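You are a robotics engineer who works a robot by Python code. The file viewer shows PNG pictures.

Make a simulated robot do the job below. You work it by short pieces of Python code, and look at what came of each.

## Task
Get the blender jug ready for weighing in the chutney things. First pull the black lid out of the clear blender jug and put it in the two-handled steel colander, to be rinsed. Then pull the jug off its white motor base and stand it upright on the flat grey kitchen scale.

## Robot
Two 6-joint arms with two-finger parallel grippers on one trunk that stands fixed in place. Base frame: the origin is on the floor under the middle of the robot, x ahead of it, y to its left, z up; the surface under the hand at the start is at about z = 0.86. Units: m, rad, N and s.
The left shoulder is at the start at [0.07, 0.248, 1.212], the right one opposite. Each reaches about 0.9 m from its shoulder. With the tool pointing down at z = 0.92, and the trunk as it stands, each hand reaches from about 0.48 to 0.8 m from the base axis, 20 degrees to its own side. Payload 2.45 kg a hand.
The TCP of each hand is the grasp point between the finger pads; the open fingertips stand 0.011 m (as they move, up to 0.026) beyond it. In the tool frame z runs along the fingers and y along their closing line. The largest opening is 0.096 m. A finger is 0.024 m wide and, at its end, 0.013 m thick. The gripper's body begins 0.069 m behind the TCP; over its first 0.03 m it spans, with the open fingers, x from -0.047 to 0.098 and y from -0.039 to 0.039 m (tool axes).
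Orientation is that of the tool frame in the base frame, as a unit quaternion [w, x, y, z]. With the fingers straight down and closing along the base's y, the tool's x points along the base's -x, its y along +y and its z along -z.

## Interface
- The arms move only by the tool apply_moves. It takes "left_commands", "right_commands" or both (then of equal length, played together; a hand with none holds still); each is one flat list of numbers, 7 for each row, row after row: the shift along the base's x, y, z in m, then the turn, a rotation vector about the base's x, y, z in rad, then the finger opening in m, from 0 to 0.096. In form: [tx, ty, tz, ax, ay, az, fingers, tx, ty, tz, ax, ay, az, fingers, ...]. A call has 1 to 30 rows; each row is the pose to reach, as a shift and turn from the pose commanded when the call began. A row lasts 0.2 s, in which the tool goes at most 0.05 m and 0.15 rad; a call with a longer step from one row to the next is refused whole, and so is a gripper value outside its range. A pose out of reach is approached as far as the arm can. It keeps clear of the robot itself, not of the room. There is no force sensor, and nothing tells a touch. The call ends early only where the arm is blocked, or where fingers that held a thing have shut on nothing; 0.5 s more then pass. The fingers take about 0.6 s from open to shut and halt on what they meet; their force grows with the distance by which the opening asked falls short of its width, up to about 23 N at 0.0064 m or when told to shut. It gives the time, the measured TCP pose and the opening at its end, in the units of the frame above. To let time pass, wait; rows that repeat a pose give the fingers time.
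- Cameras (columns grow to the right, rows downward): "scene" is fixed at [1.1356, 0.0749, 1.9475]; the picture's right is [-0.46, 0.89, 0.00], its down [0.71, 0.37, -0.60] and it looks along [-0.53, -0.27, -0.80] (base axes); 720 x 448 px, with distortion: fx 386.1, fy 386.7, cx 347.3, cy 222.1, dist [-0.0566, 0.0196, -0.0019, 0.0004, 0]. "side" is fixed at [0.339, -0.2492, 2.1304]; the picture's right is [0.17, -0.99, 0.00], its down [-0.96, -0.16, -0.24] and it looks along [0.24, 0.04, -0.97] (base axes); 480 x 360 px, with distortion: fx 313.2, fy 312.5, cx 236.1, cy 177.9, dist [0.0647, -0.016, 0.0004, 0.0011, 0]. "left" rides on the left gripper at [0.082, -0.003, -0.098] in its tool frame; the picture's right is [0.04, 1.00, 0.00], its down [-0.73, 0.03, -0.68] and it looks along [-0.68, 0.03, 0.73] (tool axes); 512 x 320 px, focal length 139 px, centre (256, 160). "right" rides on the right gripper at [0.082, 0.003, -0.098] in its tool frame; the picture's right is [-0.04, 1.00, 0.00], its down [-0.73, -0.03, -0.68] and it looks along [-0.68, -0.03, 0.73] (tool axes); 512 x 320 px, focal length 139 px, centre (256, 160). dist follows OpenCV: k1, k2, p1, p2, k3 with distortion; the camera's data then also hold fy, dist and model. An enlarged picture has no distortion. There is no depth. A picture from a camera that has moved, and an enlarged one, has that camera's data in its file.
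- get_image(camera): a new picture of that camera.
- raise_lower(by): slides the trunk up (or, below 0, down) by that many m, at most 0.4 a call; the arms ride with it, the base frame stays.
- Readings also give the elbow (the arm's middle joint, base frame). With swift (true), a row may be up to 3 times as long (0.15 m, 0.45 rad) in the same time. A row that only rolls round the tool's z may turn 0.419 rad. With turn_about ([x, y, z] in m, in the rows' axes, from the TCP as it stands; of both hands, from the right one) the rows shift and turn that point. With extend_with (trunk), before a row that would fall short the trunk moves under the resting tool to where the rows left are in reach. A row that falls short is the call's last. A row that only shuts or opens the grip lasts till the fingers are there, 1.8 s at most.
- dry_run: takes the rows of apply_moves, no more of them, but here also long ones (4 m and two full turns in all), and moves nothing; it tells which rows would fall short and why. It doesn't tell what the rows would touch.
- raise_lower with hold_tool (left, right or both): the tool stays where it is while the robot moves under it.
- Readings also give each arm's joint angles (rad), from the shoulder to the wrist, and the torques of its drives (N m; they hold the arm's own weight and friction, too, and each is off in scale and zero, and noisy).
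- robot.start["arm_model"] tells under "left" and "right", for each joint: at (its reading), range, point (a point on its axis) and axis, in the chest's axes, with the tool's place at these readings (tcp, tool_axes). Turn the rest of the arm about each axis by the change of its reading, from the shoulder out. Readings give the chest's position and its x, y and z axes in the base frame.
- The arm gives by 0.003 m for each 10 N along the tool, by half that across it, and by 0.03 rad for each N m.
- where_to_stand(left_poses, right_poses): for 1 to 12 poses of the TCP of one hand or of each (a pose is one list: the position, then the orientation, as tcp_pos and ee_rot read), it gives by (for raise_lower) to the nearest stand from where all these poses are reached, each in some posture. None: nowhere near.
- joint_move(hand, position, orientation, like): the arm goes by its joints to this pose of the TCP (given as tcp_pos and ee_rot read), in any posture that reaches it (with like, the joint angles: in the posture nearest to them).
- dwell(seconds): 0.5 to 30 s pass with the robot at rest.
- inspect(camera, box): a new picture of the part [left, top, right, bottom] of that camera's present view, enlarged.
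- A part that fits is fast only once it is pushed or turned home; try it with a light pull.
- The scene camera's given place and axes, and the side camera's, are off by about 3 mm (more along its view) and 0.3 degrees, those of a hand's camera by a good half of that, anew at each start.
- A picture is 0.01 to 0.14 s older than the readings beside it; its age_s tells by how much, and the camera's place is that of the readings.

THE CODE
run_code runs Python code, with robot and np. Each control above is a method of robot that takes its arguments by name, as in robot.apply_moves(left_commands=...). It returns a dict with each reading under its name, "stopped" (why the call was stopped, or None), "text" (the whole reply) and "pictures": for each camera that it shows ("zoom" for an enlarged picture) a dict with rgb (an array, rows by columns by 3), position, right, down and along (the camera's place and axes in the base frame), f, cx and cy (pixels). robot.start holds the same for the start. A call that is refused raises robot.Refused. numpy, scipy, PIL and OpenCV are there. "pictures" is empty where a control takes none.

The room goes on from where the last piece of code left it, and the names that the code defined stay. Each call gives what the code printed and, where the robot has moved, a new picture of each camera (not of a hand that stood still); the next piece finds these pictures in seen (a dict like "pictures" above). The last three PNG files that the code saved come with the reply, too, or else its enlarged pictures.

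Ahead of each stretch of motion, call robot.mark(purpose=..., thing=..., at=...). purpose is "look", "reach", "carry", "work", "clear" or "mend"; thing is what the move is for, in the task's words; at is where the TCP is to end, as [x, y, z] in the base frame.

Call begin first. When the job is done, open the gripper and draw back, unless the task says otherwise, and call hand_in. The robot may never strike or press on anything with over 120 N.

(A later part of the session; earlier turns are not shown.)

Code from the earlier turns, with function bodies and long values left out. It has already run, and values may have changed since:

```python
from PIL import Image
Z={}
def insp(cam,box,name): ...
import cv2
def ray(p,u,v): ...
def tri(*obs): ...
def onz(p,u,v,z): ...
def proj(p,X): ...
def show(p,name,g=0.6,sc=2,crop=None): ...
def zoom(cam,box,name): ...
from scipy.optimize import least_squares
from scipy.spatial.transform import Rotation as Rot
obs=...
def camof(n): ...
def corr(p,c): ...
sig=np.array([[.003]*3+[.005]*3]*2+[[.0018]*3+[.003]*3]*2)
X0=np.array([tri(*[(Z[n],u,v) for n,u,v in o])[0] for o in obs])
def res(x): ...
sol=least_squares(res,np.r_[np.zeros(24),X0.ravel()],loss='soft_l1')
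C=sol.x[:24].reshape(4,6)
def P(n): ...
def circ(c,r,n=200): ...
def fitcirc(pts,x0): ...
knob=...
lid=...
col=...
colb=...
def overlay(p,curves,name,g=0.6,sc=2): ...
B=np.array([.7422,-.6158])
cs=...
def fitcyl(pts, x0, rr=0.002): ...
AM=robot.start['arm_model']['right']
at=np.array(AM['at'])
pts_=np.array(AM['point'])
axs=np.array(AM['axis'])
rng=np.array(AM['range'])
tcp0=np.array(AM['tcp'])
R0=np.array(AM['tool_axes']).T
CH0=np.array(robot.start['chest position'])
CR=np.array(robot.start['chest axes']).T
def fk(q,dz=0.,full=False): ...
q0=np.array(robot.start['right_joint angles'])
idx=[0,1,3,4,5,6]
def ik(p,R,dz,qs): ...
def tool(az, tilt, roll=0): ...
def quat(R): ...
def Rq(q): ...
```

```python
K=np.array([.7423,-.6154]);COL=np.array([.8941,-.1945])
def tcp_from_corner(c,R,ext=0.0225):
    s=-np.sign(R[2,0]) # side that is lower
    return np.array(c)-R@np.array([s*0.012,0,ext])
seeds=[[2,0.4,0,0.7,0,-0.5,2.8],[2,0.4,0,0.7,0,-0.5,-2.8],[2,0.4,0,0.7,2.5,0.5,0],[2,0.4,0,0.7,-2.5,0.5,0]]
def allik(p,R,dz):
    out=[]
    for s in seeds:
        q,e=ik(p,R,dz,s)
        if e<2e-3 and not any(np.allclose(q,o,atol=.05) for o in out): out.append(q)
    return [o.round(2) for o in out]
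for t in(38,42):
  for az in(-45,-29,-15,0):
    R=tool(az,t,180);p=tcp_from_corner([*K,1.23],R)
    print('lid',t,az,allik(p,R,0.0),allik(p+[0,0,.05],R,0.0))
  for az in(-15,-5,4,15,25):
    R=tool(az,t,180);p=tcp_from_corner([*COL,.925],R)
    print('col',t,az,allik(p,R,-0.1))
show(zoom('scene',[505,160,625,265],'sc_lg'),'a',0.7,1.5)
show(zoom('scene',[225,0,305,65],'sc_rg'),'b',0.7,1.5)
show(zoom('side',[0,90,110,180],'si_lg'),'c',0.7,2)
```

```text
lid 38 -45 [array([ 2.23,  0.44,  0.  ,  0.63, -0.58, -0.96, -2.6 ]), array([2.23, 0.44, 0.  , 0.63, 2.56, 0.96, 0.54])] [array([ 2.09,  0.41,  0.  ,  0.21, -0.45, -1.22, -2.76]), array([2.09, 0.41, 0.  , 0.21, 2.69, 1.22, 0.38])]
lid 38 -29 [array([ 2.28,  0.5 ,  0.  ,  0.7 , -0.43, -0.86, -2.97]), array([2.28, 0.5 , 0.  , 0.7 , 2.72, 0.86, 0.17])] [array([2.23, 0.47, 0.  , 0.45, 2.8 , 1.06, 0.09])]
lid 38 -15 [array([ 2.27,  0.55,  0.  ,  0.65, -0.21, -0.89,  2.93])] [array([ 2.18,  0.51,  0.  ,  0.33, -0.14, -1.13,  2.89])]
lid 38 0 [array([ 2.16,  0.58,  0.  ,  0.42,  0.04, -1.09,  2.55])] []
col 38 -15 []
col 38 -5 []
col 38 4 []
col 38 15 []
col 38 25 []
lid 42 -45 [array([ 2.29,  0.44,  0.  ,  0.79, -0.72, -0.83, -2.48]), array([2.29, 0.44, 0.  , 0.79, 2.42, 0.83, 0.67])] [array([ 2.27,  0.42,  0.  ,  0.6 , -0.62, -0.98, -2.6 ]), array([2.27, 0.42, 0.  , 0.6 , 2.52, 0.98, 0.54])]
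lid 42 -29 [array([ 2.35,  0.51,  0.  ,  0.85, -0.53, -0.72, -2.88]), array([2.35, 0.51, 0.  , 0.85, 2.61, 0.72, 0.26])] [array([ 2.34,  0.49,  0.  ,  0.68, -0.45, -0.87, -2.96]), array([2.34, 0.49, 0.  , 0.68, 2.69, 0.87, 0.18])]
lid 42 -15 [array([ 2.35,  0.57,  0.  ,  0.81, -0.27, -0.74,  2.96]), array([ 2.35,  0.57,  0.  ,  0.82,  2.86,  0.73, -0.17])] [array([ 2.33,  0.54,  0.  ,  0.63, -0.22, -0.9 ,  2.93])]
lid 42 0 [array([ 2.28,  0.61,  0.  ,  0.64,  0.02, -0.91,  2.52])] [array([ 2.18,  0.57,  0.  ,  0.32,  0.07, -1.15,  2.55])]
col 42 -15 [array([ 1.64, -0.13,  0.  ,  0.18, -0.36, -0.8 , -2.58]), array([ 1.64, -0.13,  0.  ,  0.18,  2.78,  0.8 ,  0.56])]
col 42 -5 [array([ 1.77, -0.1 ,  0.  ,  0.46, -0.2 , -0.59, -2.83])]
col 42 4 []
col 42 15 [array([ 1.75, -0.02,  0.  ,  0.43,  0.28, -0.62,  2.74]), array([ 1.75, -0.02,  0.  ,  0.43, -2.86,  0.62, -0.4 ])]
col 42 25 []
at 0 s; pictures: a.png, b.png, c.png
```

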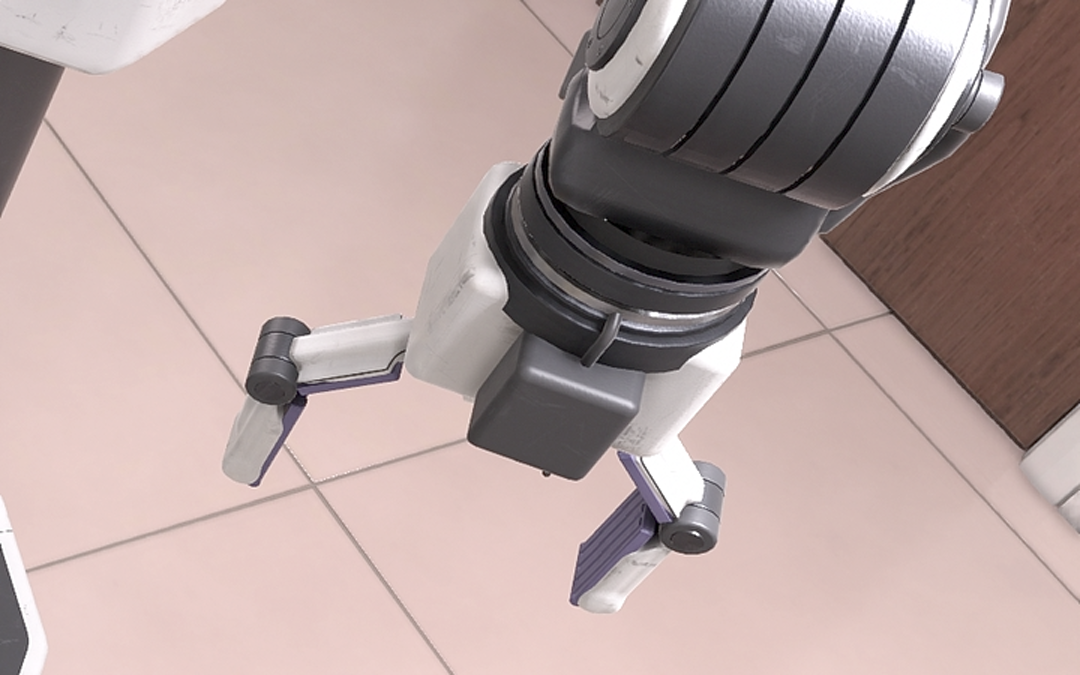

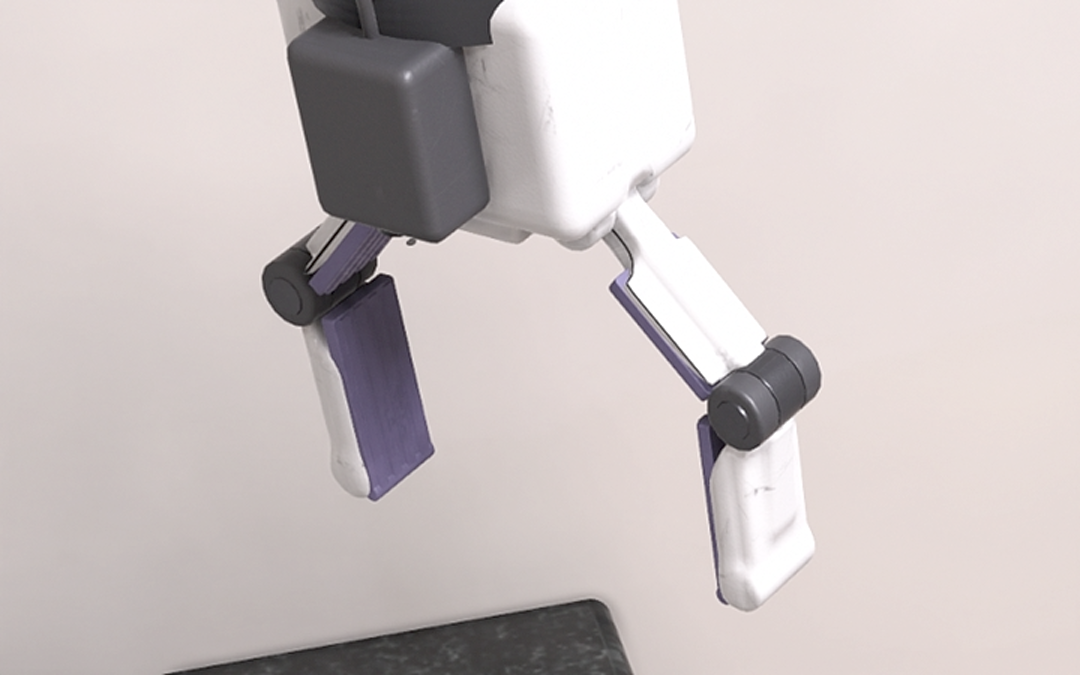

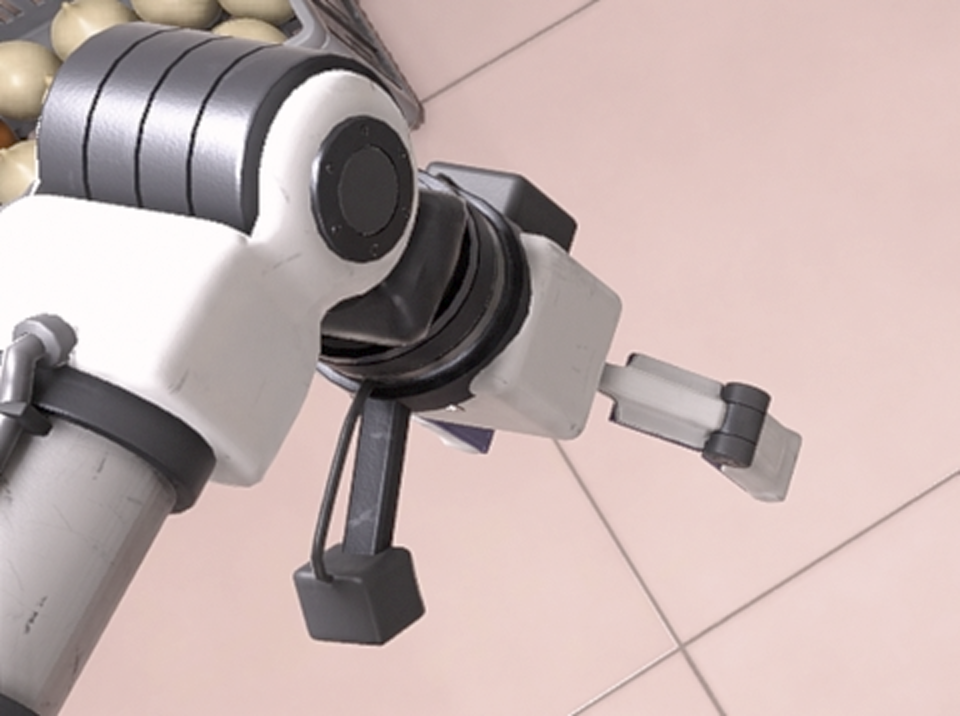

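```python
for t in(39,40,41,42,43):
    R=tool(-5,t,180);p=tcp_from_corner([*COL,.922],R)
    print(t,robot.where_to_stand(right_poses=[[*map(float,p),*quat(R)]])['text'])
from scipy.spatial.transform import Slerp
from scipy.interpolate import CubicSpline, PchipInterpolator
cmd={'p':np.array(robot.start['right_tcp_pos']),'R':Rq(robot.start['right_ee_rot']),'g':0.096,'dz':0.}
def timeparam(f,vmax=0.04,wmax=0.13,ramp=3,ramp_end=None):
    s=np.linspace(0,1,401);PP=[f(x) for x in s]
    c=np.r_[0,np.cumsum([max(np.linalg.norm(b[0]-a[0])/vmax,Rot.from_matrix(b[1]@a[1].T).magnitude()/wmax,1e-9) for a,b in zip(PP,PP[1:])])]
    L=c[-1];re=ramp_end or ramp
    for n in range(1,200):
        k=np.arange(n);v=np.minimum(1,np.minimum((k+1)/(ramp+.5),(n-k)/(re+.5)))
        if v.sum()>=L: break
    return [f(x) for x in np.interp(np.cumsum(v)/v.sum()*L,c,s)]
def rows(path):
    out=[]
    for p,R,g in path: out+=[*(p-cmd['p']),*Rot.from_matrix(R@cmd['R'].T).as_rotvec(),g]
    return [float(x) for x in out]
def bez(ps,s):
    ps=[np.array(p,float) for p in ps]
    while len(ps)>1: ps=[a*(1-s)+b*s for a,b in zip(ps,ps[1:])]
    return ps[0]
def sm(s,a=0,b=1):
    x=np.clip((s-a)/(b-a),0,1);return x*x*(3-2*x)
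def slerp(Ra,Rb,s): return Rot.from_rotvec(Rot.from_matrix(Rb@Ra.T).as_rotvec()*s).as_matrix()@Ra
def check(path,q,dz=None,every=2):
    dz=cmd['dz'] if dz is None else dz
    for i,(p,R,g) in enumerate(path):
        q,e=ik(p,R,dz,q)
        if i%every==0 or i==len(path)-1:
            J=fk(q,dz,True)[2];print(i,p.round(3),q.round(2),round(e,4),'elb',J[3].round(2),'wr',J[5].round(2))
    return q
last={}
def report(r):
    last.clear();last.update(r)
    print('stopped',r['stopped'],'t',r['time'],'tcp',r['right_tcp_pos'],'err',(np.array(r['right_tcp_pos'])-cmd['p']).round(4),'rot err',Rot.from_matrix(Rq(r['right_ee_rot'])@cmd['R'].T).as_rotvec().round(4),'g',r['right_gripper_width'])
    print('q',r['right_joint angles'],'tau',r['right_joint torques'],'chest',r['chest position'])
def go(path,**kw):
    r=robot.apply_moves(right_commands=rows(path),**kw)
    cmd['p'],cmd['R'],cmd['g']=path[-1][0].copy(),path[-1][1].copy(),path[-1][2]
    report(r)
    if r['stopped']: print(r['text'])
    return r
RL=tool(-38,42,180);pL=tcp_from_corner([*K,1.2305],RL)
pre=pL-RL[:,2]*0.03+[0,0,0.012]
p0,Ra=cmd['p'].copy(),cmd['R'].copy()
f=lambda s:(bez([p0,p0+[0.1,-0.03,-0.02],pre-RL[:,2]*0.1,pre],s),slerp(Ra,RL,min(1,s/0.92)),0.096-0.024*sm(s,.5,.9))
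path1=timeparam(f,wmax=0.14);print(len(path1),pL,pre)
q=check(path1,q0)
print(robot.dry_run(right_commands=rows(path1))['text'])
# jug plan
hd=np.array([np.cos(np.radians(-134.5)),np.sin(np.radians(-134.5))])
H=np.r_[K+0.112*hd,1.15];SC=np.array([.415,-.588])
for t,az2 in((55,-44.5),(55,-60),(70,-44.5),(70,-70)):
    print(t,az2)
    h2=np.array([np.cos(np.radians(az2-90)),np.sin(np.radians(az2-90))]);E=np.r_[SC+.112*h2,1.02]
    f=lambda s:(bez([H,H+[0,0,.1],E+[0,0,.2],E],s),tool(-44.5+(az2+44.5)*s,t,180),0)
    check([f(s) for s in np.linspace(0,1,13)],q)
```

```text
39 by: None
40 by: None
41 by: None
42 by: None
43 by: None
22 [ 0.7375 -0.6116  1.2553] [ 0.7216 -0.5993  1.2895]
0 [ 0.444 -0.489  1.456] [ 2.94  0.43  0.    1.   -0.46 -1.89 -0.28] 0.0 elb [ 0.17 -0.41  1.54] wr [ 0.45 -0.49  1.66]
2 [ 0.465 -0.496  1.451] [ 2.87  0.41  0.    0.94 -0.5  -1.88 -0.49] 0.0 elb [ 0.19 -0.4   1.54] wr [ 0.47 -0.48  1.66]
4 [ 0.497 -0.505  1.441] [ 2.78  0.38  0.    0.88 -0.56 -1.83 -0.76] 0.0 elb [ 0.22 -0.39  1.53] wr [ 0.5  -0.47  1.64]
6 [ 0.528 -0.515  1.429] [ 2.72  0.35  0.    0.85 -0.61 -1.75 -1.01] 0.0 elb [ 0.24 -0.38  1.52] wr [ 0.53 -0.46  1.63]
8 [ 0.56  -0.526  1.414] [ 2.66  0.34  0.    0.85 -0.66 -1.64 -1.25] 0.0 elb [ 0.26 -0.37  1.51] wr [ 0.55 -0.45  1.61]
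10 [ 0.591 -0.537  1.398] [ 2.63  0.34  0.    0.86 -0.7  -1.5  -1.47] 0.0 elb [ 0.27 -0.37  1.5 ] wr [ 0.57 -0.45  1.58]
12 [ 0.621 -0.548  1.38 ] [ 2.6   0.35  0.    0.9  -0.74 -1.35 -1.68] 0.0 elb [ 0.28 -0.38  1.5 ] wr [ 0.58 -0.45  1.56]
14 [ 0.649 -0.559  1.361] [ 2.57  0.37  0.    0.93 -0.77 -1.19 -1.9 ] 0.0 elb [ 0.29 -0.38  1.49] wr [ 0.59 -0.46  1.53]
16 [ 0.674 -0.571  1.34 ] [ 2.54  0.4   0.    0.96 -0.78 -1.04 -2.14] 0.0 elb [ 0.29 -0.39  1.48] wr [ 0.59 -0.47  1.5 ]
18 [ 0.697 -0.583  1.319] [ 2.51  0.44  0.    0.97 -0.76 -0.89 -2.4 ] 0.0 elb [ 0.3  -0.41  1.47] wr [ 0.6  -0.49  1.48]
20 [ 0.716 -0.595  1.298] [ 2.45  0.46  0.    0.93 -0.71 -0.81 -2.59] 0.0 elb [ 0.31 -0.42  1.45] wr [ 0.61 -0.51  1.45]
21 [ 0.722 -0.599  1.29 ] [ 2.42  0.46  0.    0.9  -0.69 -0.81 -2.61] 0.0 elb [ 0.32 -0.42  1.44] wr [ 0.61 -0.51  1.44]
every row is in reach
55 -44.5
0 [ 0.664 -0.695  1.15 ] [ 2.45  0.76  0.    1.34 -1.89 -0.51 -1.58] 0.0 elb [ 0.27 -0.51  1.4 ] wr [ 0.54 -0.58  1.27]
2 [ 0.64  -0.693  1.189] [ 2.6   0.8   0.    1.42 -1.86 -0.59 -1.68] 0.0 elb [ 0.23 -0.52  1.42] wr [ 0.52 -0.57  1.31]
4 [ 0.579 -0.688  1.205] [ 2.87  0.99  0.    1.64 -2.02 -0.8  -1.73] 0.0 elb [ 0.16 -0.56  1.4 ] wr [ 0.46 -0.57  1.32]
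6 [ 0.5   -0.682  1.197] [ 2.97  1.07  0.    1.8  -2.11 -1.08 -1.68] 0.043 elb [ 0.13 -0.58  1.39] wr [ 0.43 -0.54  1.31]
8 [ 0.421 -0.675  1.165] [ 2.97  1.17  0.    2.02 -2.29 -1.41 -1.5 ] 0.0893 elb [ 0.13 -0.59  1.35] wr [ 0.41 -0.5   1.26]
10 [ 0.361 -0.67   1.106] [ 2.97  1.41  0.    2.21 -2.52 -1.73 -1.46] 0.1133 elb [ 0.11 -0.62  1.26] wr [ 0.37 -0.46  1.19]
12 [ 0.336 -0.668  1.02 ] [ 2.69  1.57  0.    2.26 -2.85 -1.74 -1.32] 0.113 elb [ 0.1  -0.62  1.2 ] wr [ 0.33 -0.45  1.09]
55 -60
0 [ 0.664 -0.695  1.15 ] [ 2.45  0.76  0.    1.34 -1.89 -0.51 -1.58] 0.0 elb [ 0.27 -0.51  1.4 ] wr [ 0.54 -0.58  1.27]
2 [ 0.638 -0.691  1.189] [ 2.59  0.78  0.    1.43 -1.87 -0.63 -1.63] 0.0 elb [ 0.24 -0.51  1.42] wr [ 0.52 -0.57  1.31]
4 [ 0.574 -0.682  1.205] [ 2.84  0.94  0.    1.66 -2.02 -0.87 -1.61] 0.0 elb [ 0.17 -0.55  1.42] wr [ 0.46 -0.55  1.32]
6 [ 0.491 -0.67   1.197] [ 2.97  1.04  0.    1.87 -2.13 -1.19 -1.52] 0.0334 elb [ 0.13 -0.57  1.39] wr [ 0.43 -0.52  1.31]
8 [ 0.408 -0.657  1.165] [ 2.97  1.15  0.    2.11 -2.28 -1.56 -1.32] 0.0724 elb [ 0.13 -0.59  1.36] wr [ 0.4  -0.47  1.26]
10 [ 0.344 -0.648  1.106] [ 2.97  1.41  0.    2.31 -2.49 -1.9  -1.27] 0.0883 elb [ 0.11 -0.62  1.26] wr [ 0.35 -0.43  1.19]
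12 [ 0.318 -0.644  1.02 ] [ 2.71  1.57  0.    2.35 -2.78 -1.92 -1.15] 0.0824 elb [ 0.1  -0.62  1.2 ] wr [ 0.32 -0.43  1.1 ]
70 -44.5
0 [ 0.664 -0.695  1.15 ] [ 2.43  0.79  0.    1.48 -2.58 -0.67 -0.96] 0.0 elb [ 0.27 -0.52  1.39] wr [ 0.53 -0.56  1.22]
2 [ 0.64  -0.693  1.189] [ 2.59  0.86  0.    1.57 -2.52 -0.72 -1.13] 0.0 elb [ 0.23 -0.53  1.4 ] wr [ 0.5  -0.56  1.26]
4 [ 0.579 -0.688  1.205] [ 2.88  1.1   0.    1.78 -2.55 -0.91 -1.39] 0.0 elb [ 0.14 -0.58  1.37] wr [ 0.44 -0.55  1.28]
6 [ 0.5   -0.682  1.197] [ 2.97  1.2   0.    1.96 -2.61 -1.24 -1.41] 0.044 elb [ 0.12 -0.6   1.34] wr [ 0.41 -0.52  1.26]
8 [ 0.421 -0.675  1.165] [ 2.97  1.35  0.    2.16 -2.75 -1.61 -1.38] 0.0857 elb [ 0.12 -0.62  1.29] wr [ 0.38 -0.47  1.21]
10 [ 0.361 -0.67   1.106] [ 2.94  1.54  0.    2.29 -2.86 -1.85 -1.42] 0.1108 elb [ 0.1  -0.62  1.22] wr [ 0.35 -0.44  1.16]
12 [ 0.336 -0.668  1.02 ] [ 2.51  1.37  0.    2.28 -2.86 -1.78 -0.98] 0.1111 elb [ 0.14 -0.62  1.25] wr [ 0.33 -0.44  1.07]
70 -70
0 [ 0.664 -0.695  1.15 ] [ 2.43  0.79  0.    1.48 -2.58 -0.67 -0.96] 0.0 elb [ 0.27 -0.52  1.39] wr [ 0.53 -0.56  1.22]
2 [ 0.638 -0.69   1.189] [ 2.56  0.81  0.    1.57 -2.46 -0.79 -1.1 ] 0.0 elb [ 0.24 -0.52  1.41] wr [ 0.51 -0.54  1.26]
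4 [ 0.572 -0.677  1.205] [ 2.8   0.96  0.    1.81 -2.47 -1.04 -1.22] 0.0 elb [ 0.17 -0.56  1.4 ] wr [ 0.46 -0.52  1.28]
6 [ 0.487 -0.661  1.197] [ 2.97  1.15  0.    2.05 -2.54 -1.43 -1.27] 0.0192 elb [ 0.13 -0.59  1.36] wr [ 0.4  -0.48  1.26]
8 [ 0.402 -0.644  1.165] [ 2.97  1.3   0.    2.28 -2.64 -1.83 -1.2 ] 0.0472 elb [ 0.12 -0.61  1.31] wr [ 0.36 -0.44  1.21]
10 [ 0.336 -0.631  1.106] [ 2.85  1.4   0.    2.39 -2.69 -2.01 -1.08] 0.0623 elb [ 0.12 -0.62  1.26] wr [ 0.33 -0.42  1.16]
12 [ 0.31  -0.626  1.02 ] [ 2.46  1.42  0.    2.39 -2.86 -2.01 -0.77] 0.0448 elb [ 0.13 -0.62  1.24] wr [ 0.29 -0.42  1.07]
at 0 s; pictures: scene, side
```

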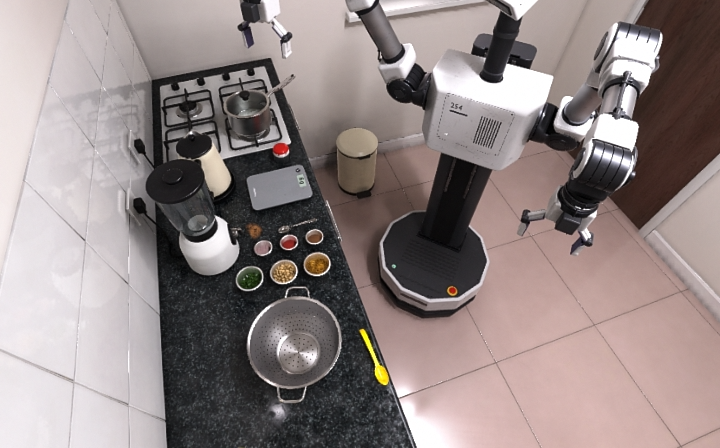

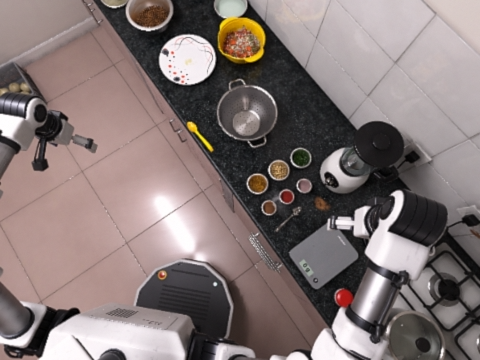

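```python
for t in(44,45,46,48,50,55):
    R=tool(-5,t,180);p=tcp_from_corner([*COL,.922],R)
    print(t,robot.where_to_stand(right_poses=[[*map(float,p),*quat(R)]])['text'])
for t in(38,40,42,44,46):
    R=tool(-5,t,180);p=tcp_from_corner([*COL,.922+0.11],R)
    print(t,ik(p,R,0,seeds[1]),robot.dry_run(right_commands=rows([path1[10],path1[-1],(p+[-.06,0,.1],R,.05),(p,R,.05)]))['text'])
```

```text
44 by: None
45 by: None
46 by: None
48 by: None
50 by: None
55 by: -0.1
38 (array([ 1.6623, -0.0943,  0.    ,  0.1814, -0.1421, -0.8161, -2.8967]), np.float64(0.0046941610921756175)) right hand would fall short: row 4 (row 4: the arm is stretched; short by 0.009 m and 0.0 rad; no clear posture reaches the last pose from here; it does with the tool turned by [-0.052, -0.524, 0.0] rad about the base axes; with extend_with the robot looks for a place from which the rows are in reach)
40 (array([ 1.6864, -0.0966,  0.    ,  0.2433, -0.1586, -0.76  , -2.8779]), np.float64(1.954362426975864e-08)) every row is in reach
42 (array([ 1.777 , -0.0999,  0.    ,  0.4582, -0.1916, -0.6037, -2.8312]), np.float64(2.228060598536336e-08)) every row is in reach
44 (array([ 1.8179, -0.1028,  0.    ,  0.5649, -0.2314, -0.5061, -2.7856]), np.float64(1.8414402552638607e-11)) every row is in reach
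46 (array([ 1.8463, -0.1055,  0.    ,  0.6452, -0.2843, -0.4235, -2.7286]), np.float64(3.5980388433849764e-13)) every row is in reach
at 0 s; pictures: scene, side
```

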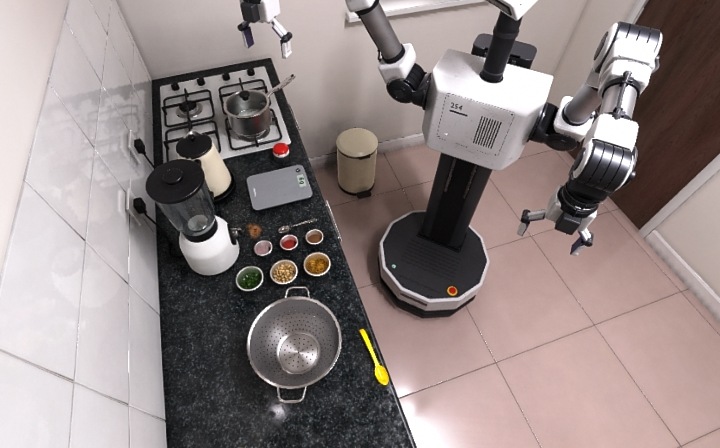

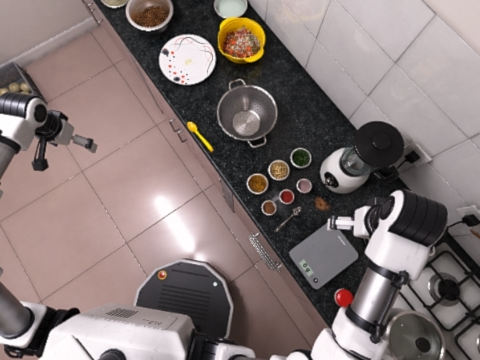

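```python
def margin(q): return np.min(np.minimum(q-rng[:,0],rng[:,1]-q)[idx])
for t in(35,45,55,65):
  for dz in(0.06,0.14):
    qg,e=ik(H,tool(-44.5,t,180),dz,[2.3,.7,0,1.2,-1.5,-.5,-1.8]);s=f't{t} dz{dz} grasp {qg.round(2)} {e:.3f}\n'
    for az2 in(-10,-25,-44.5,-70,-90,-110):
        h2=np.array([np.cos(np.radians(az2-90)),np.sin(np.radians(az2-90))]);E=np.r_[SC+.112*h2,1.02]
        q,e=ik(E,tool(az2,t,180),dz,[2.4,1.2,0,2,-2.2,-1.3,-1.3])
        s+=f'   az{az2} {q.round(2)} e{e:.3f} m{margin(q):.2f}\n'
    print(s)
```

```text
t35 dz0.06 grasp [ 2.25  0.71  0.    1.04 -0.89 -0.6  -2.45] 0.000
   az-10 [ 2.93  1.57  0.    1.47 -1.62 -1.06 -3.  ] e0.091 m0.00
   az-25 [ 2.92  1.57  0.    1.66 -1.94 -1.21 -2.45] e0.106 m0.05
   az-44.5 [ 2.8   1.57  0.    2.   -2.33 -1.49 -1.68] e0.101 m0.16
   az-70 [ 2.75  1.57  0.    2.21 -2.37 -1.74 -1.13] e0.068 m0.22
   az-90 [ 2.79  1.57  0.    2.28 -2.24 -1.85 -0.8 ] e0.033 m0.16
   az-110 [ 2.68  1.3   0.    2.28 -1.93 -1.62 -0.36] e0.000 m0.23

t35 dz0.14 grasp [ 2.1   0.71  0.    1.05 -0.91 -0.45 -2.37] 0.000
   az-10 [ 2.59  1.57  0.    1.47 -1.6  -0.58 -3.  ] e0.068 m0.00
   az-25 [ 2.57  1.57  0.    1.7  -2.24 -0.8  -2.12] e0.083 m0.40
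   az-44.5 [ 2.48  1.57  0.    1.97 -2.61 -1.17 -1.42] e0.075 m0.25
   az-70 [ 2.47  1.57  0.    2.15 -2.56 -1.47 -0.99] e0.044 m0.30
   az-90 [ 2.53  1.57  0.    2.22 -2.4  -1.59 -0.71] e0.011 m0.29
   az-110 [ 2.25  1.03  0.    2.19 -2.   -1.21 -0.11] e0.000 m0.33

t45 dz0.06 grasp [ 2.31  0.74  0.    1.23 -1.45 -0.46 -1.93] 0.000
   az-10 [ 2.88  1.57  0.    1.46 -1.62 -0.87 -3.  ] e0.113 m0.00
   az-25 [ 2.74  1.57  0.    1.91 -2.48 -1.18 -1.89] e0.122 m0.22
   az-44.5 [ 2.61  1.57  0.    2.14 -2.73 -1.52 -1.35] e0.101 m0.13
   az-70 [ 2.63  1.57  0.    2.29 -2.61 -1.8  -1.  ] e0.058 m0.21
   az-90 [ 2.71  1.57  0.    2.35 -2.4  -1.91 -0.74] e0.016 m0.09
   az-110 [ 2.43  0.98  0.    2.28 -1.89 -1.46 -0.13] e0.000 m0.24

t45 dz0.14 grasp [ 2.14  0.73  0.    1.21 -1.68 -0.35 -1.64] 0.000
   az-10 [ 2.32  1.57  0.    1.37 -2.86  0.19 -1.72] e0.078 m0.00
   az-25 [ 2.41  1.58  0.    1.82 -2.86 -0.81 -1.53] e0.088 m0.00
   az-44.5 [ 2.37  1.56  0.    2.03 -2.86 -1.23 -1.19] e0.070 m0.00
   az-70 [ 2.37  1.57  0.    2.21 -2.79 -1.54 -0.85] e0.030 m0.07
   az-90 [ 2.26  1.26  0.    2.26 -2.44 -1.49 -0.35] e0.000 m0.26
   az-110 [ 2.1   0.81  0.    2.17 -1.95 -1.21  0.07] e0.000 m0.35

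t55 dz0.06 grasp [ 2.33  0.77  0.    1.36 -2.11 -0.48 -1.32] 0.000
   az-10 [ 2.29  1.57  0.    1.13 -2.54  0.73 -2.02] e0.121 m0.33
   az-25 [ 2.58  1.56  0.    2.   -2.86 -1.2  -1.51] e0.125 m0.00
   az-44.5 [ 2.5   1.51  0.    2.18 -2.86 -1.55 -1.16] e0.096 m0.00
   az-70 [ 2.5   1.57  0.    2.34 -2.84 -1.85 -0.91] e0.044 m0.03
   az-90 [ 2.55  1.46  0.    2.38 -2.5  -1.91 -0.59] e0.000 m0.10
   az-110 [ 2.26  0.77  0.    2.25 -1.84 -1.44  0.02] e0.000 m0.26

t55 dz0.14 grasp [ 2.14  0.75  0.    1.32 -2.38 -0.45 -0.96] 0.000
   az-10 [ 2.1   1.57  0.    1.46 -1.56  0.59 -3.  ] e0.068 m0.00
   az-25 [ 2.46  1.62  0.    1.82 -2.86 -0.82 -1.56] e0.096 m0.00
   az-44.5 [ 2.33  1.49  0.    2.05 -2.86 -1.28 -1.08] e0.074 m0.00
   az-70 [ 2.19  1.41  0.    2.23 -2.86 -1.57 -0.6 ] e0.017 m0.00
   az-90 [ 2.02  0.97  0.    2.24 -2.41 -1.5  -0.02] e0.000 m0.27
   az-110 [ 1.97  0.64  0.    2.13 -1.87 -1.25  0.17] e0.000 m0.39

t65 dz0.06 grasp [ 2.31  0.78  0.    1.44 -2.57 -0.61 -0.9 ] 0.000
   az-10 [ 2.06  1.57  0.    1.43 -1.56  0.97 -2.99] e0.103 m0.01
   az-25 [ 2.58  1.54  0.    2.01 -2.86 -1.22 -1.45] e0.133 m0.00
   az-44.5 [ 2.37  1.37  0.    2.19 -2.86 -1.6  -0.93] e0.098 m0.00
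   az-70 [ 2.31  1.39  0.    2.34 -2.86 -1.88 -0.65] e0.032 m0.00
   az-90 [ 2.21  1.05  0.    2.37 -2.38 -1.81 -0.14] e0.000 m0.15
   az-110 [ 2.12  0.62  0.    2.21 -1.78 -1.47  0.12] e0.000 m0.30

t65 dz0.14 grasp [ 2.1   0.75  0.    1.39 -2.74 -0.64 -0.61] 0.000
   az-10 [ 2.01  1.57  0.    1.46 -1.54  0.82 -3.  ] e0.049 m0.00
   az-25 [ 2.51  1.65  0.    1.81 -2.86 -0.83 -1.58] e0.114 m0.00
   az-44.5 [ 1.92  1.06  0.    2.07 -2.86 -1.51 -0.41] e0.086 m0.00
   az-70 [ 1.92  1.13  0.    2.21 -2.86 -1.69 -0.21] e0.012 m0.00
   az-90 [ 1.86  0.78  0.    2.2  -2.32 -1.57  0.18] e0.000 m0.31
   az-110 [ 1.85  0.51  0.    2.06 -1.78 -1.31  0.23] e0.000 m0.45
at 0 s; pictures: none, as the robot has not moved
```

```python
RL=tool(-38,41,180);pL=tcp_from_corner([*K,1.2305],RL)
pre=pL-RL[:,2]*0.025+[0,0,0.012]
p0,Ra=cmd['p'].copy(),cmd['R'].copy()
f=lambda s:(bez([p0,p0+[0.1,-0.03,-0.02],pre-RL[:,2]*0.1,pre],s),slerp(Ra,RL,min(1,s/0.92)),0.096-0.028*sm(s,.5,.9))
path1=timeparam(f,wmax=0.14)
robot.mark(purpose='reach',thing='black lid',at=[float(x) for x in pL])
r=go(path1)
show(zoom('right',[176,70,336,230],'h1'),'a',0.6,2)
show(zoom('scene',[135,130,245,215],'sc_1'),'b',0.6,1.5)
show(zoom('side',[335,112,420,182],'si_1'),'c',0.6,2)
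```

```text
stopped None t 5.7 tcp [0.7239, -0.6019, 1.2872] err [-0.001  -0.0001  0.001 ] rot err [0.0044 0.001  0.0012] g 0.0683
q [2.423, 0.468, 0.0, 0.881, -0.668, -0.831, -2.634] tau [18.84, -8.76, 1.31, -7.4, -0.37, 0.85, 0.01] chest [0.0055, -0.0004, 1.212]
at 6 s; pictures: scene, right, side, a.png, b.png, c.png
```

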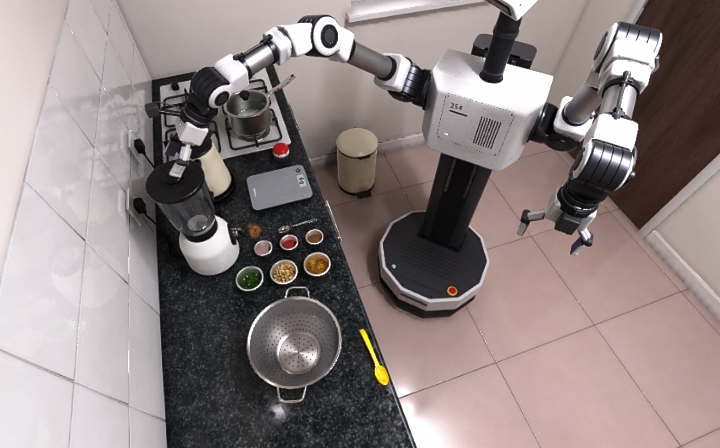

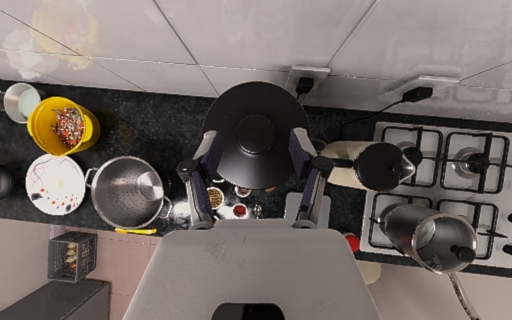

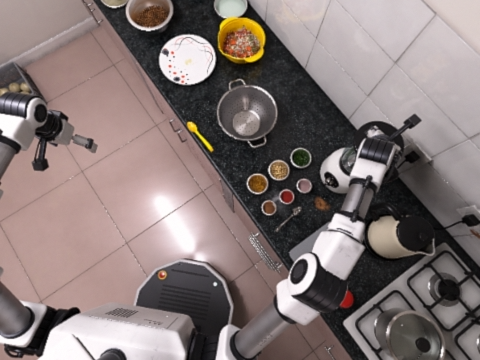

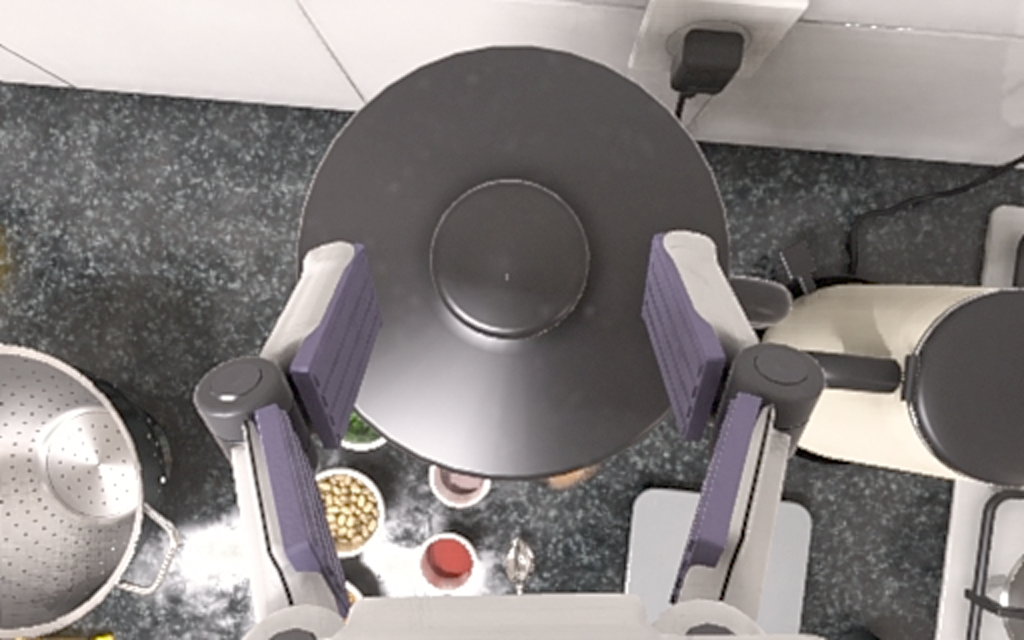

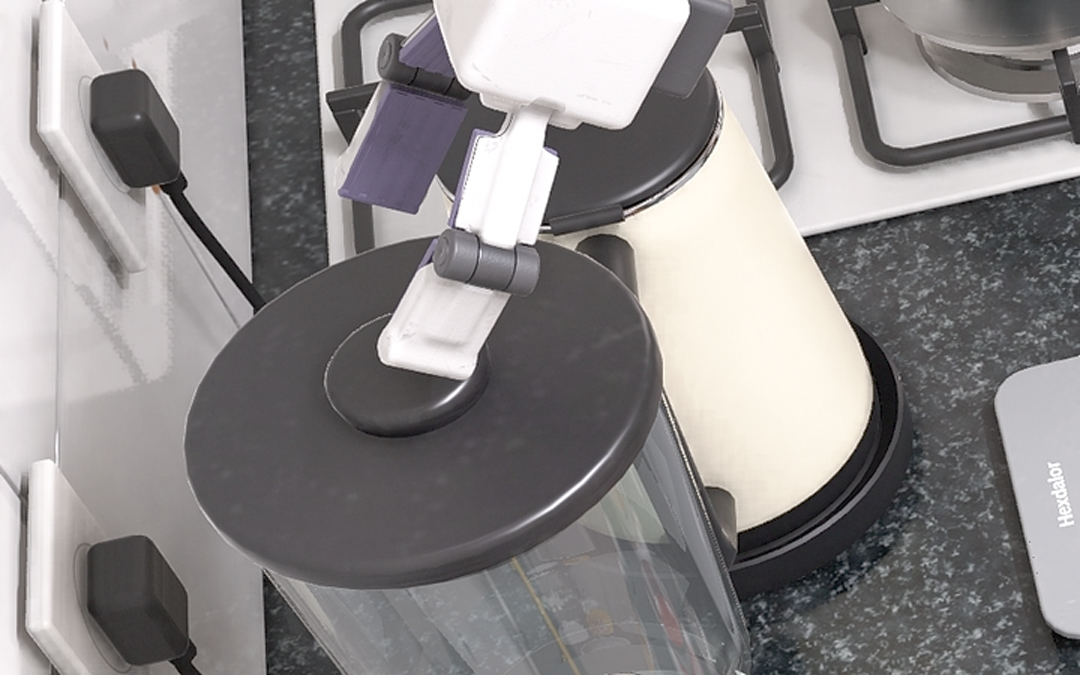

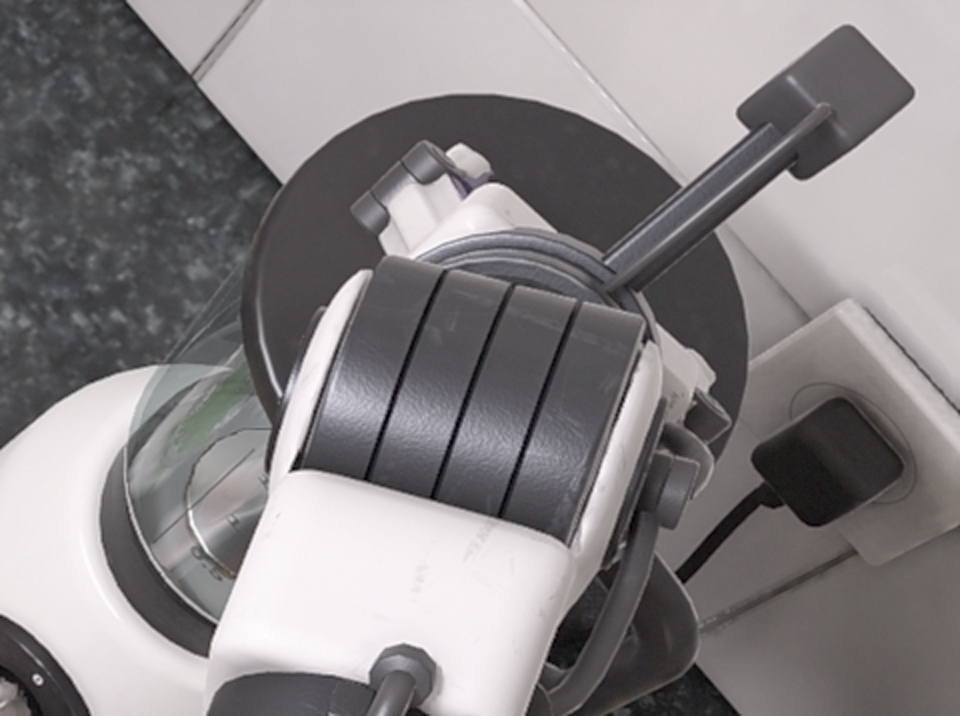

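```python
h=Z['h1'];s1=P('sc_1')
pm=np.array(last['right_tcp_pos']);Rm=Rq(last['right_ee_rot'])
up=tri((h,654/2,236/2),(s1,338/1.5,193/1.5));lo=tri((h,642/2,313/2),(s1,416/1.5,214/1.5))
print(up,Rm.T@(up[0]-pm));print(lo,Rm.T@(lo[0]-pm))
def onplane(p,u,v,o2,n):
    o,d=ray(p,u,v);return o+d*((o2-o)@n)/(d@n)
for u,v,sg in[(654,236,1),(642,313,1),(364,246,-1),(382,322,-1)]:
    print(Rm.T@(onplane(h,u/2,v/2,pm+Rm[:,1]*sg*0.03415,Rm[:,1])-pm))
print('knob',onz(h,255,129.5,1.239),np.linalg.norm(onz(h,430/2,131,1.239)-onz(h,590/2,128,1.239)))
print('lid',onz(h,515/2,262/2,1.224),np.linalg.norm(onz(h,515/2,45/2,1.224)-onz(h,515/2,479/2,1.224)),(onz(h,515/2,45/2,1.224)+onz(h,515/2,479/2,1.224))/2)
print(tri((h,255,129.5),(P('sc_lid'),312,186)))
def pads(p,R,g,ext):
    out=[]
    for sg in(1,-1):
        c=np.array([[.012,sg*g/2,ext],[-.012,sg*g/2,ext],[-.012,sg*g/2,ext-.038],[.012,sg*g/2,ext-.038],[.012,sg*g/2,ext]])
        out.append(np.vstack([np.linspace(a,b,12) for a,b in zip(c,c[1:])])@R.T+p)
    return out
cs=pads(pm,Rm,.0683,.02)+[circ([*K,1.24],.0246,40),circ([*K,1.232],.0246,40),circ([*K,1.2255],.0734,80)]
overlay(h,cs,'a');overlay(s1,cs,'b')
```

```text
(array([ 0.7209, -0.6401,  1.2845]), [0.0002, 0.0002]) [0.0143 0.032  0.0158]
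(array([ 0.707 , -0.6295,  1.2681]), [0.0003, 0.0003]) [-0.0097  0.0322  0.0167]
[0.0093 0.0341 0.0238]
[-0.0154  0.0341  0.0244]
[ 0.0176 -0.0341  0.01  ]
[-0.0035 -0.0341  0.009 ]
knob [ 0.7444 -0.614   1.239 ] 0.05070411585576164
lid [ 0.7445 -0.6156  1.224 ] 0.14829108300835875 [ 0.7438 -0.615   1.224 ]
(array([ 0.7443, -0.6139,  1.238 ]), [0.0002, 0.0002])
at 6 s; pictures: a.png, b.png
```

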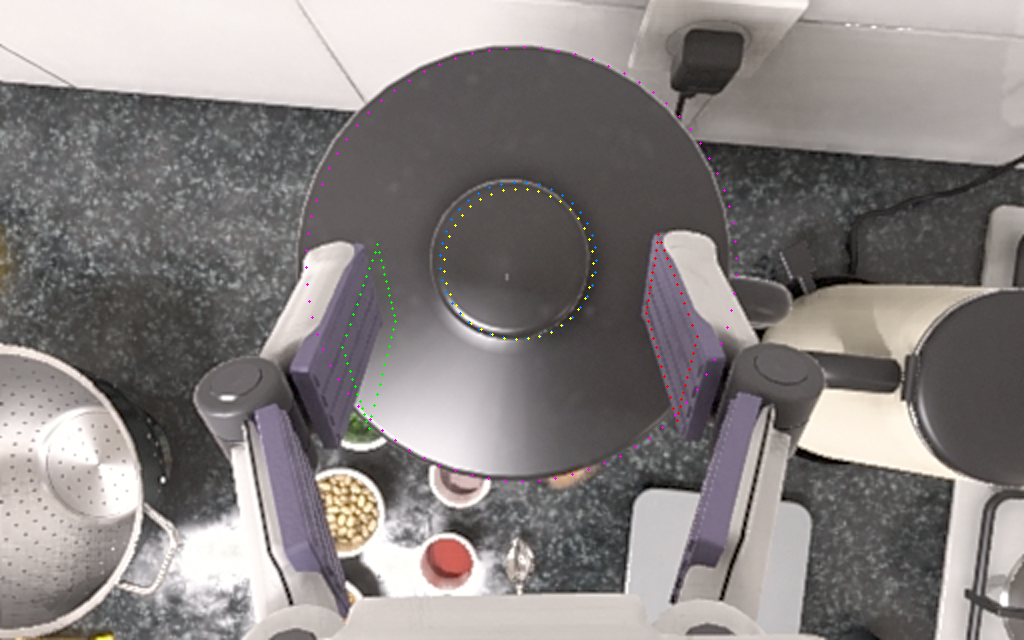

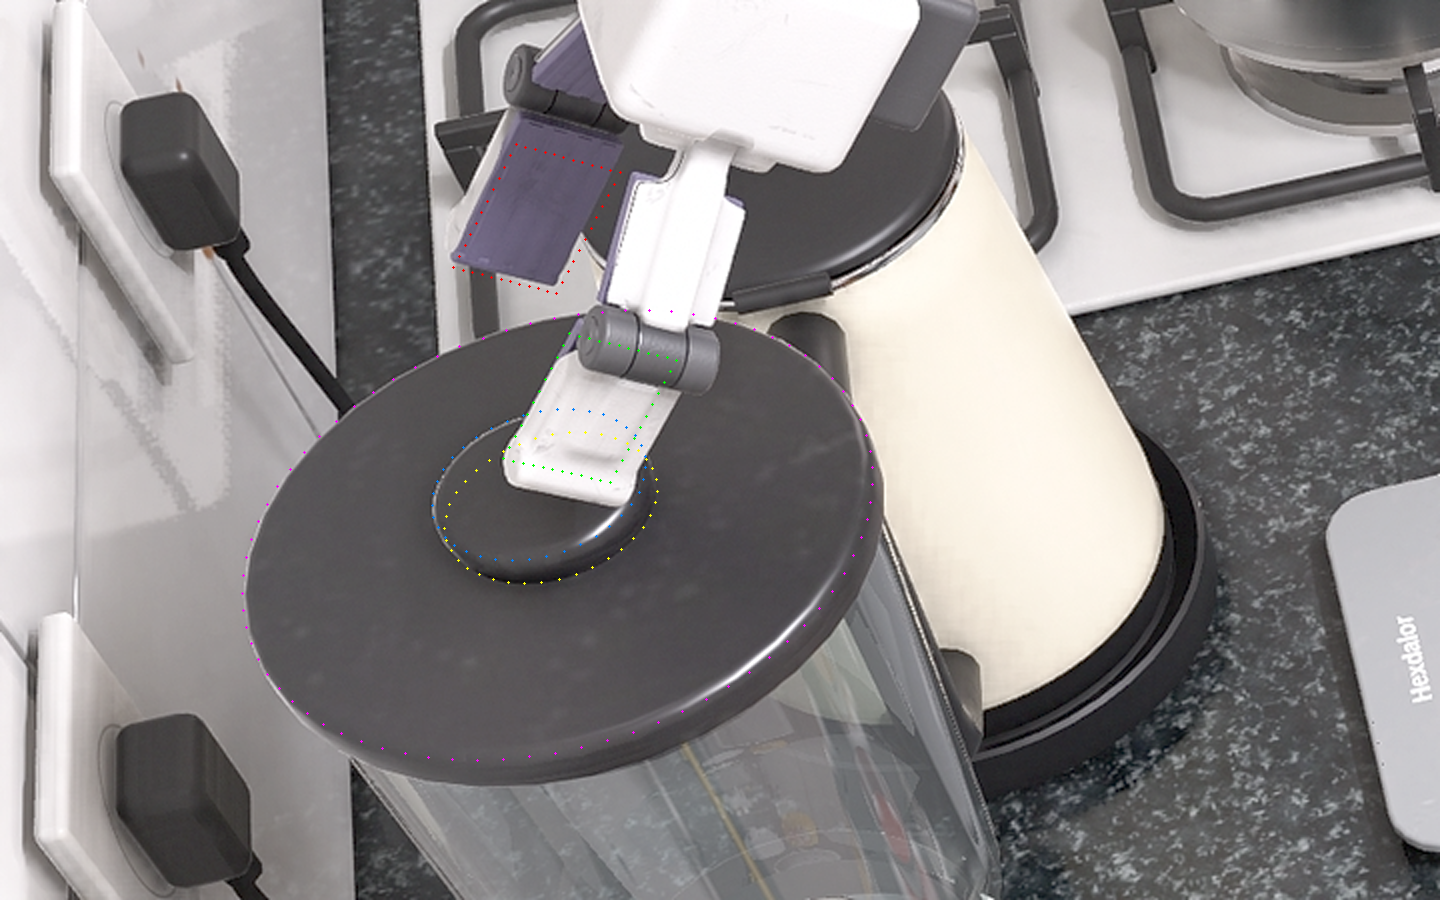

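```python
pG=pL+[0.0004,0,-0.0008]
p0=cmd['p'].copy()
path=timeparam(lambda s:(p0+(pG-p0)*s,RL,0.068-0.006*s),vmax=0.014,ramp=1,ramp_end=2)
path+=[(pG,RL,0.062),(pG,RL,0.036)]
r=go(path)
show(zoom('right',[196,90,316,200],'h2'),'a',0.6,2)
show(zoom('scene',[145,145,225,205],'sc_2'),'b',0.6,1.5)
```

```text
stopped None t 7.4 tcp [0.7363, -0.613, 1.2542] err [-0.0019 -0.0011 -0.0004] rot err [ 0.0031 -0.0005  0.0032] g 0.0516
q [2.342, 0.478, 0.0, 0.84, -0.646, -0.789, -2.646] tau [20.05, -7.74, 1.63, -7.8, -0.37, 0.81, -0.07] chest [0.0058, -0.0005, 1.212]
at 7 s; pictures: scene, right, side, a.png, b.png
```

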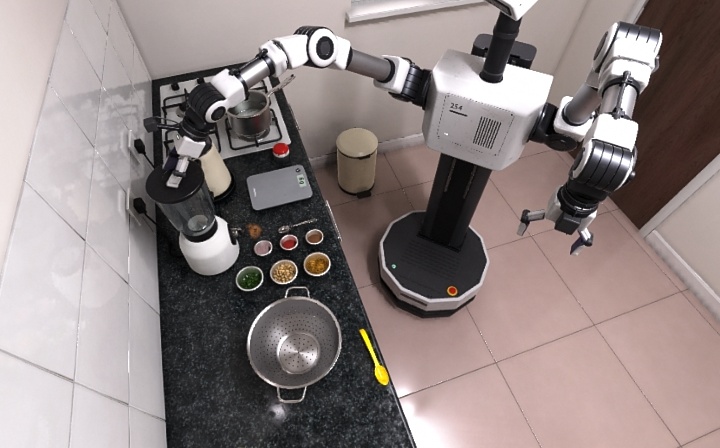

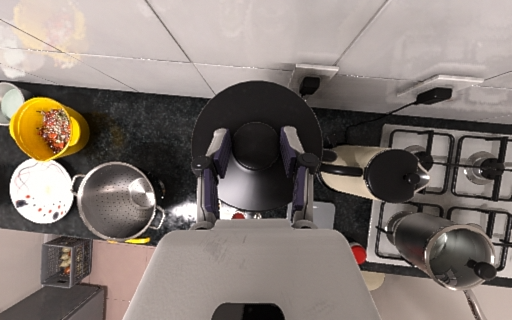

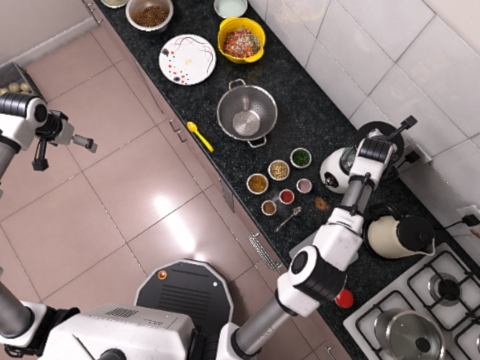

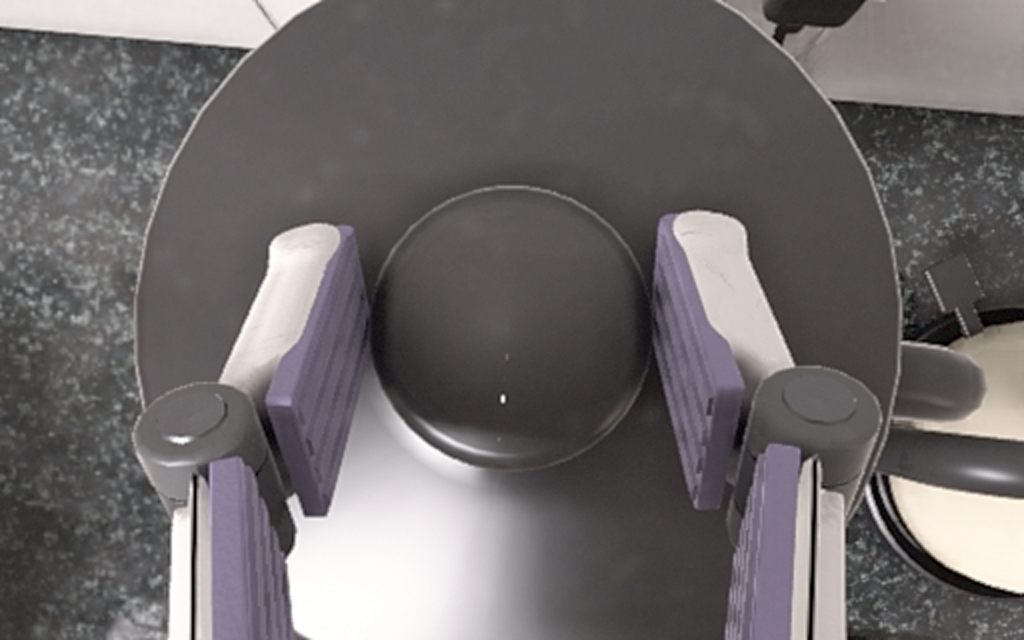

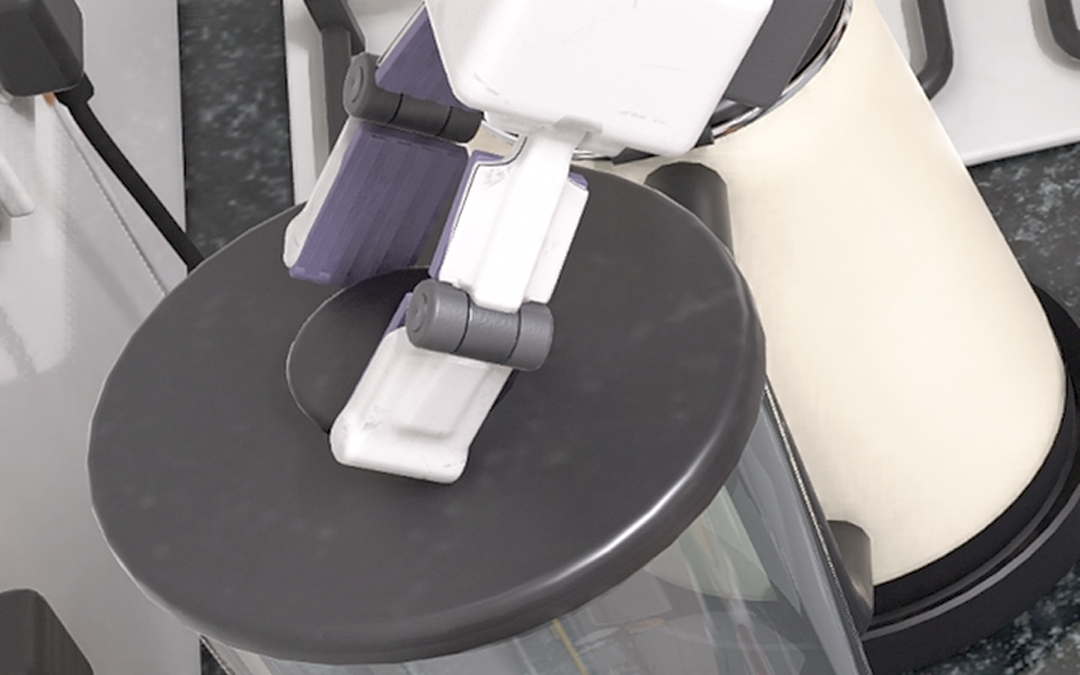

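```python
robot.mark(purpose='work',thing='black lid',at=[float(x) for x in pG+[0,0,.022]])
r=go([(pG+[0,0,z],RL,0.036) for z in(.002,.005,.009,.013,.018,.022)])
show(zoom('right',[196,90,316,200],'h3'),'a',0.6,2)
show(zoom('scene',[130,140,270,280],'sc_3'),'b',0.6,2)
show(zoom('side',[305,105,425,205],'si_3'),'c',0.6,2)
```

```text
stopped None t 9.1 tcp [0.7378, -0.6125, 1.2775] err [-0.0004 -0.0006  0.0009] rot err [ 0.0031 -0.0005  0.0032] g 0.0516
q [2.347, 0.466, 0.0, 0.778, -0.611, -0.846, -2.688] tau [20.16, -8.93, 1.82, -8.33, -0.32, 0.9, -0.03] chest [0.0059, -0.0005, 1.212]
at 9 s; pictures: scene, right, side, a.png, b.png, c.png
```

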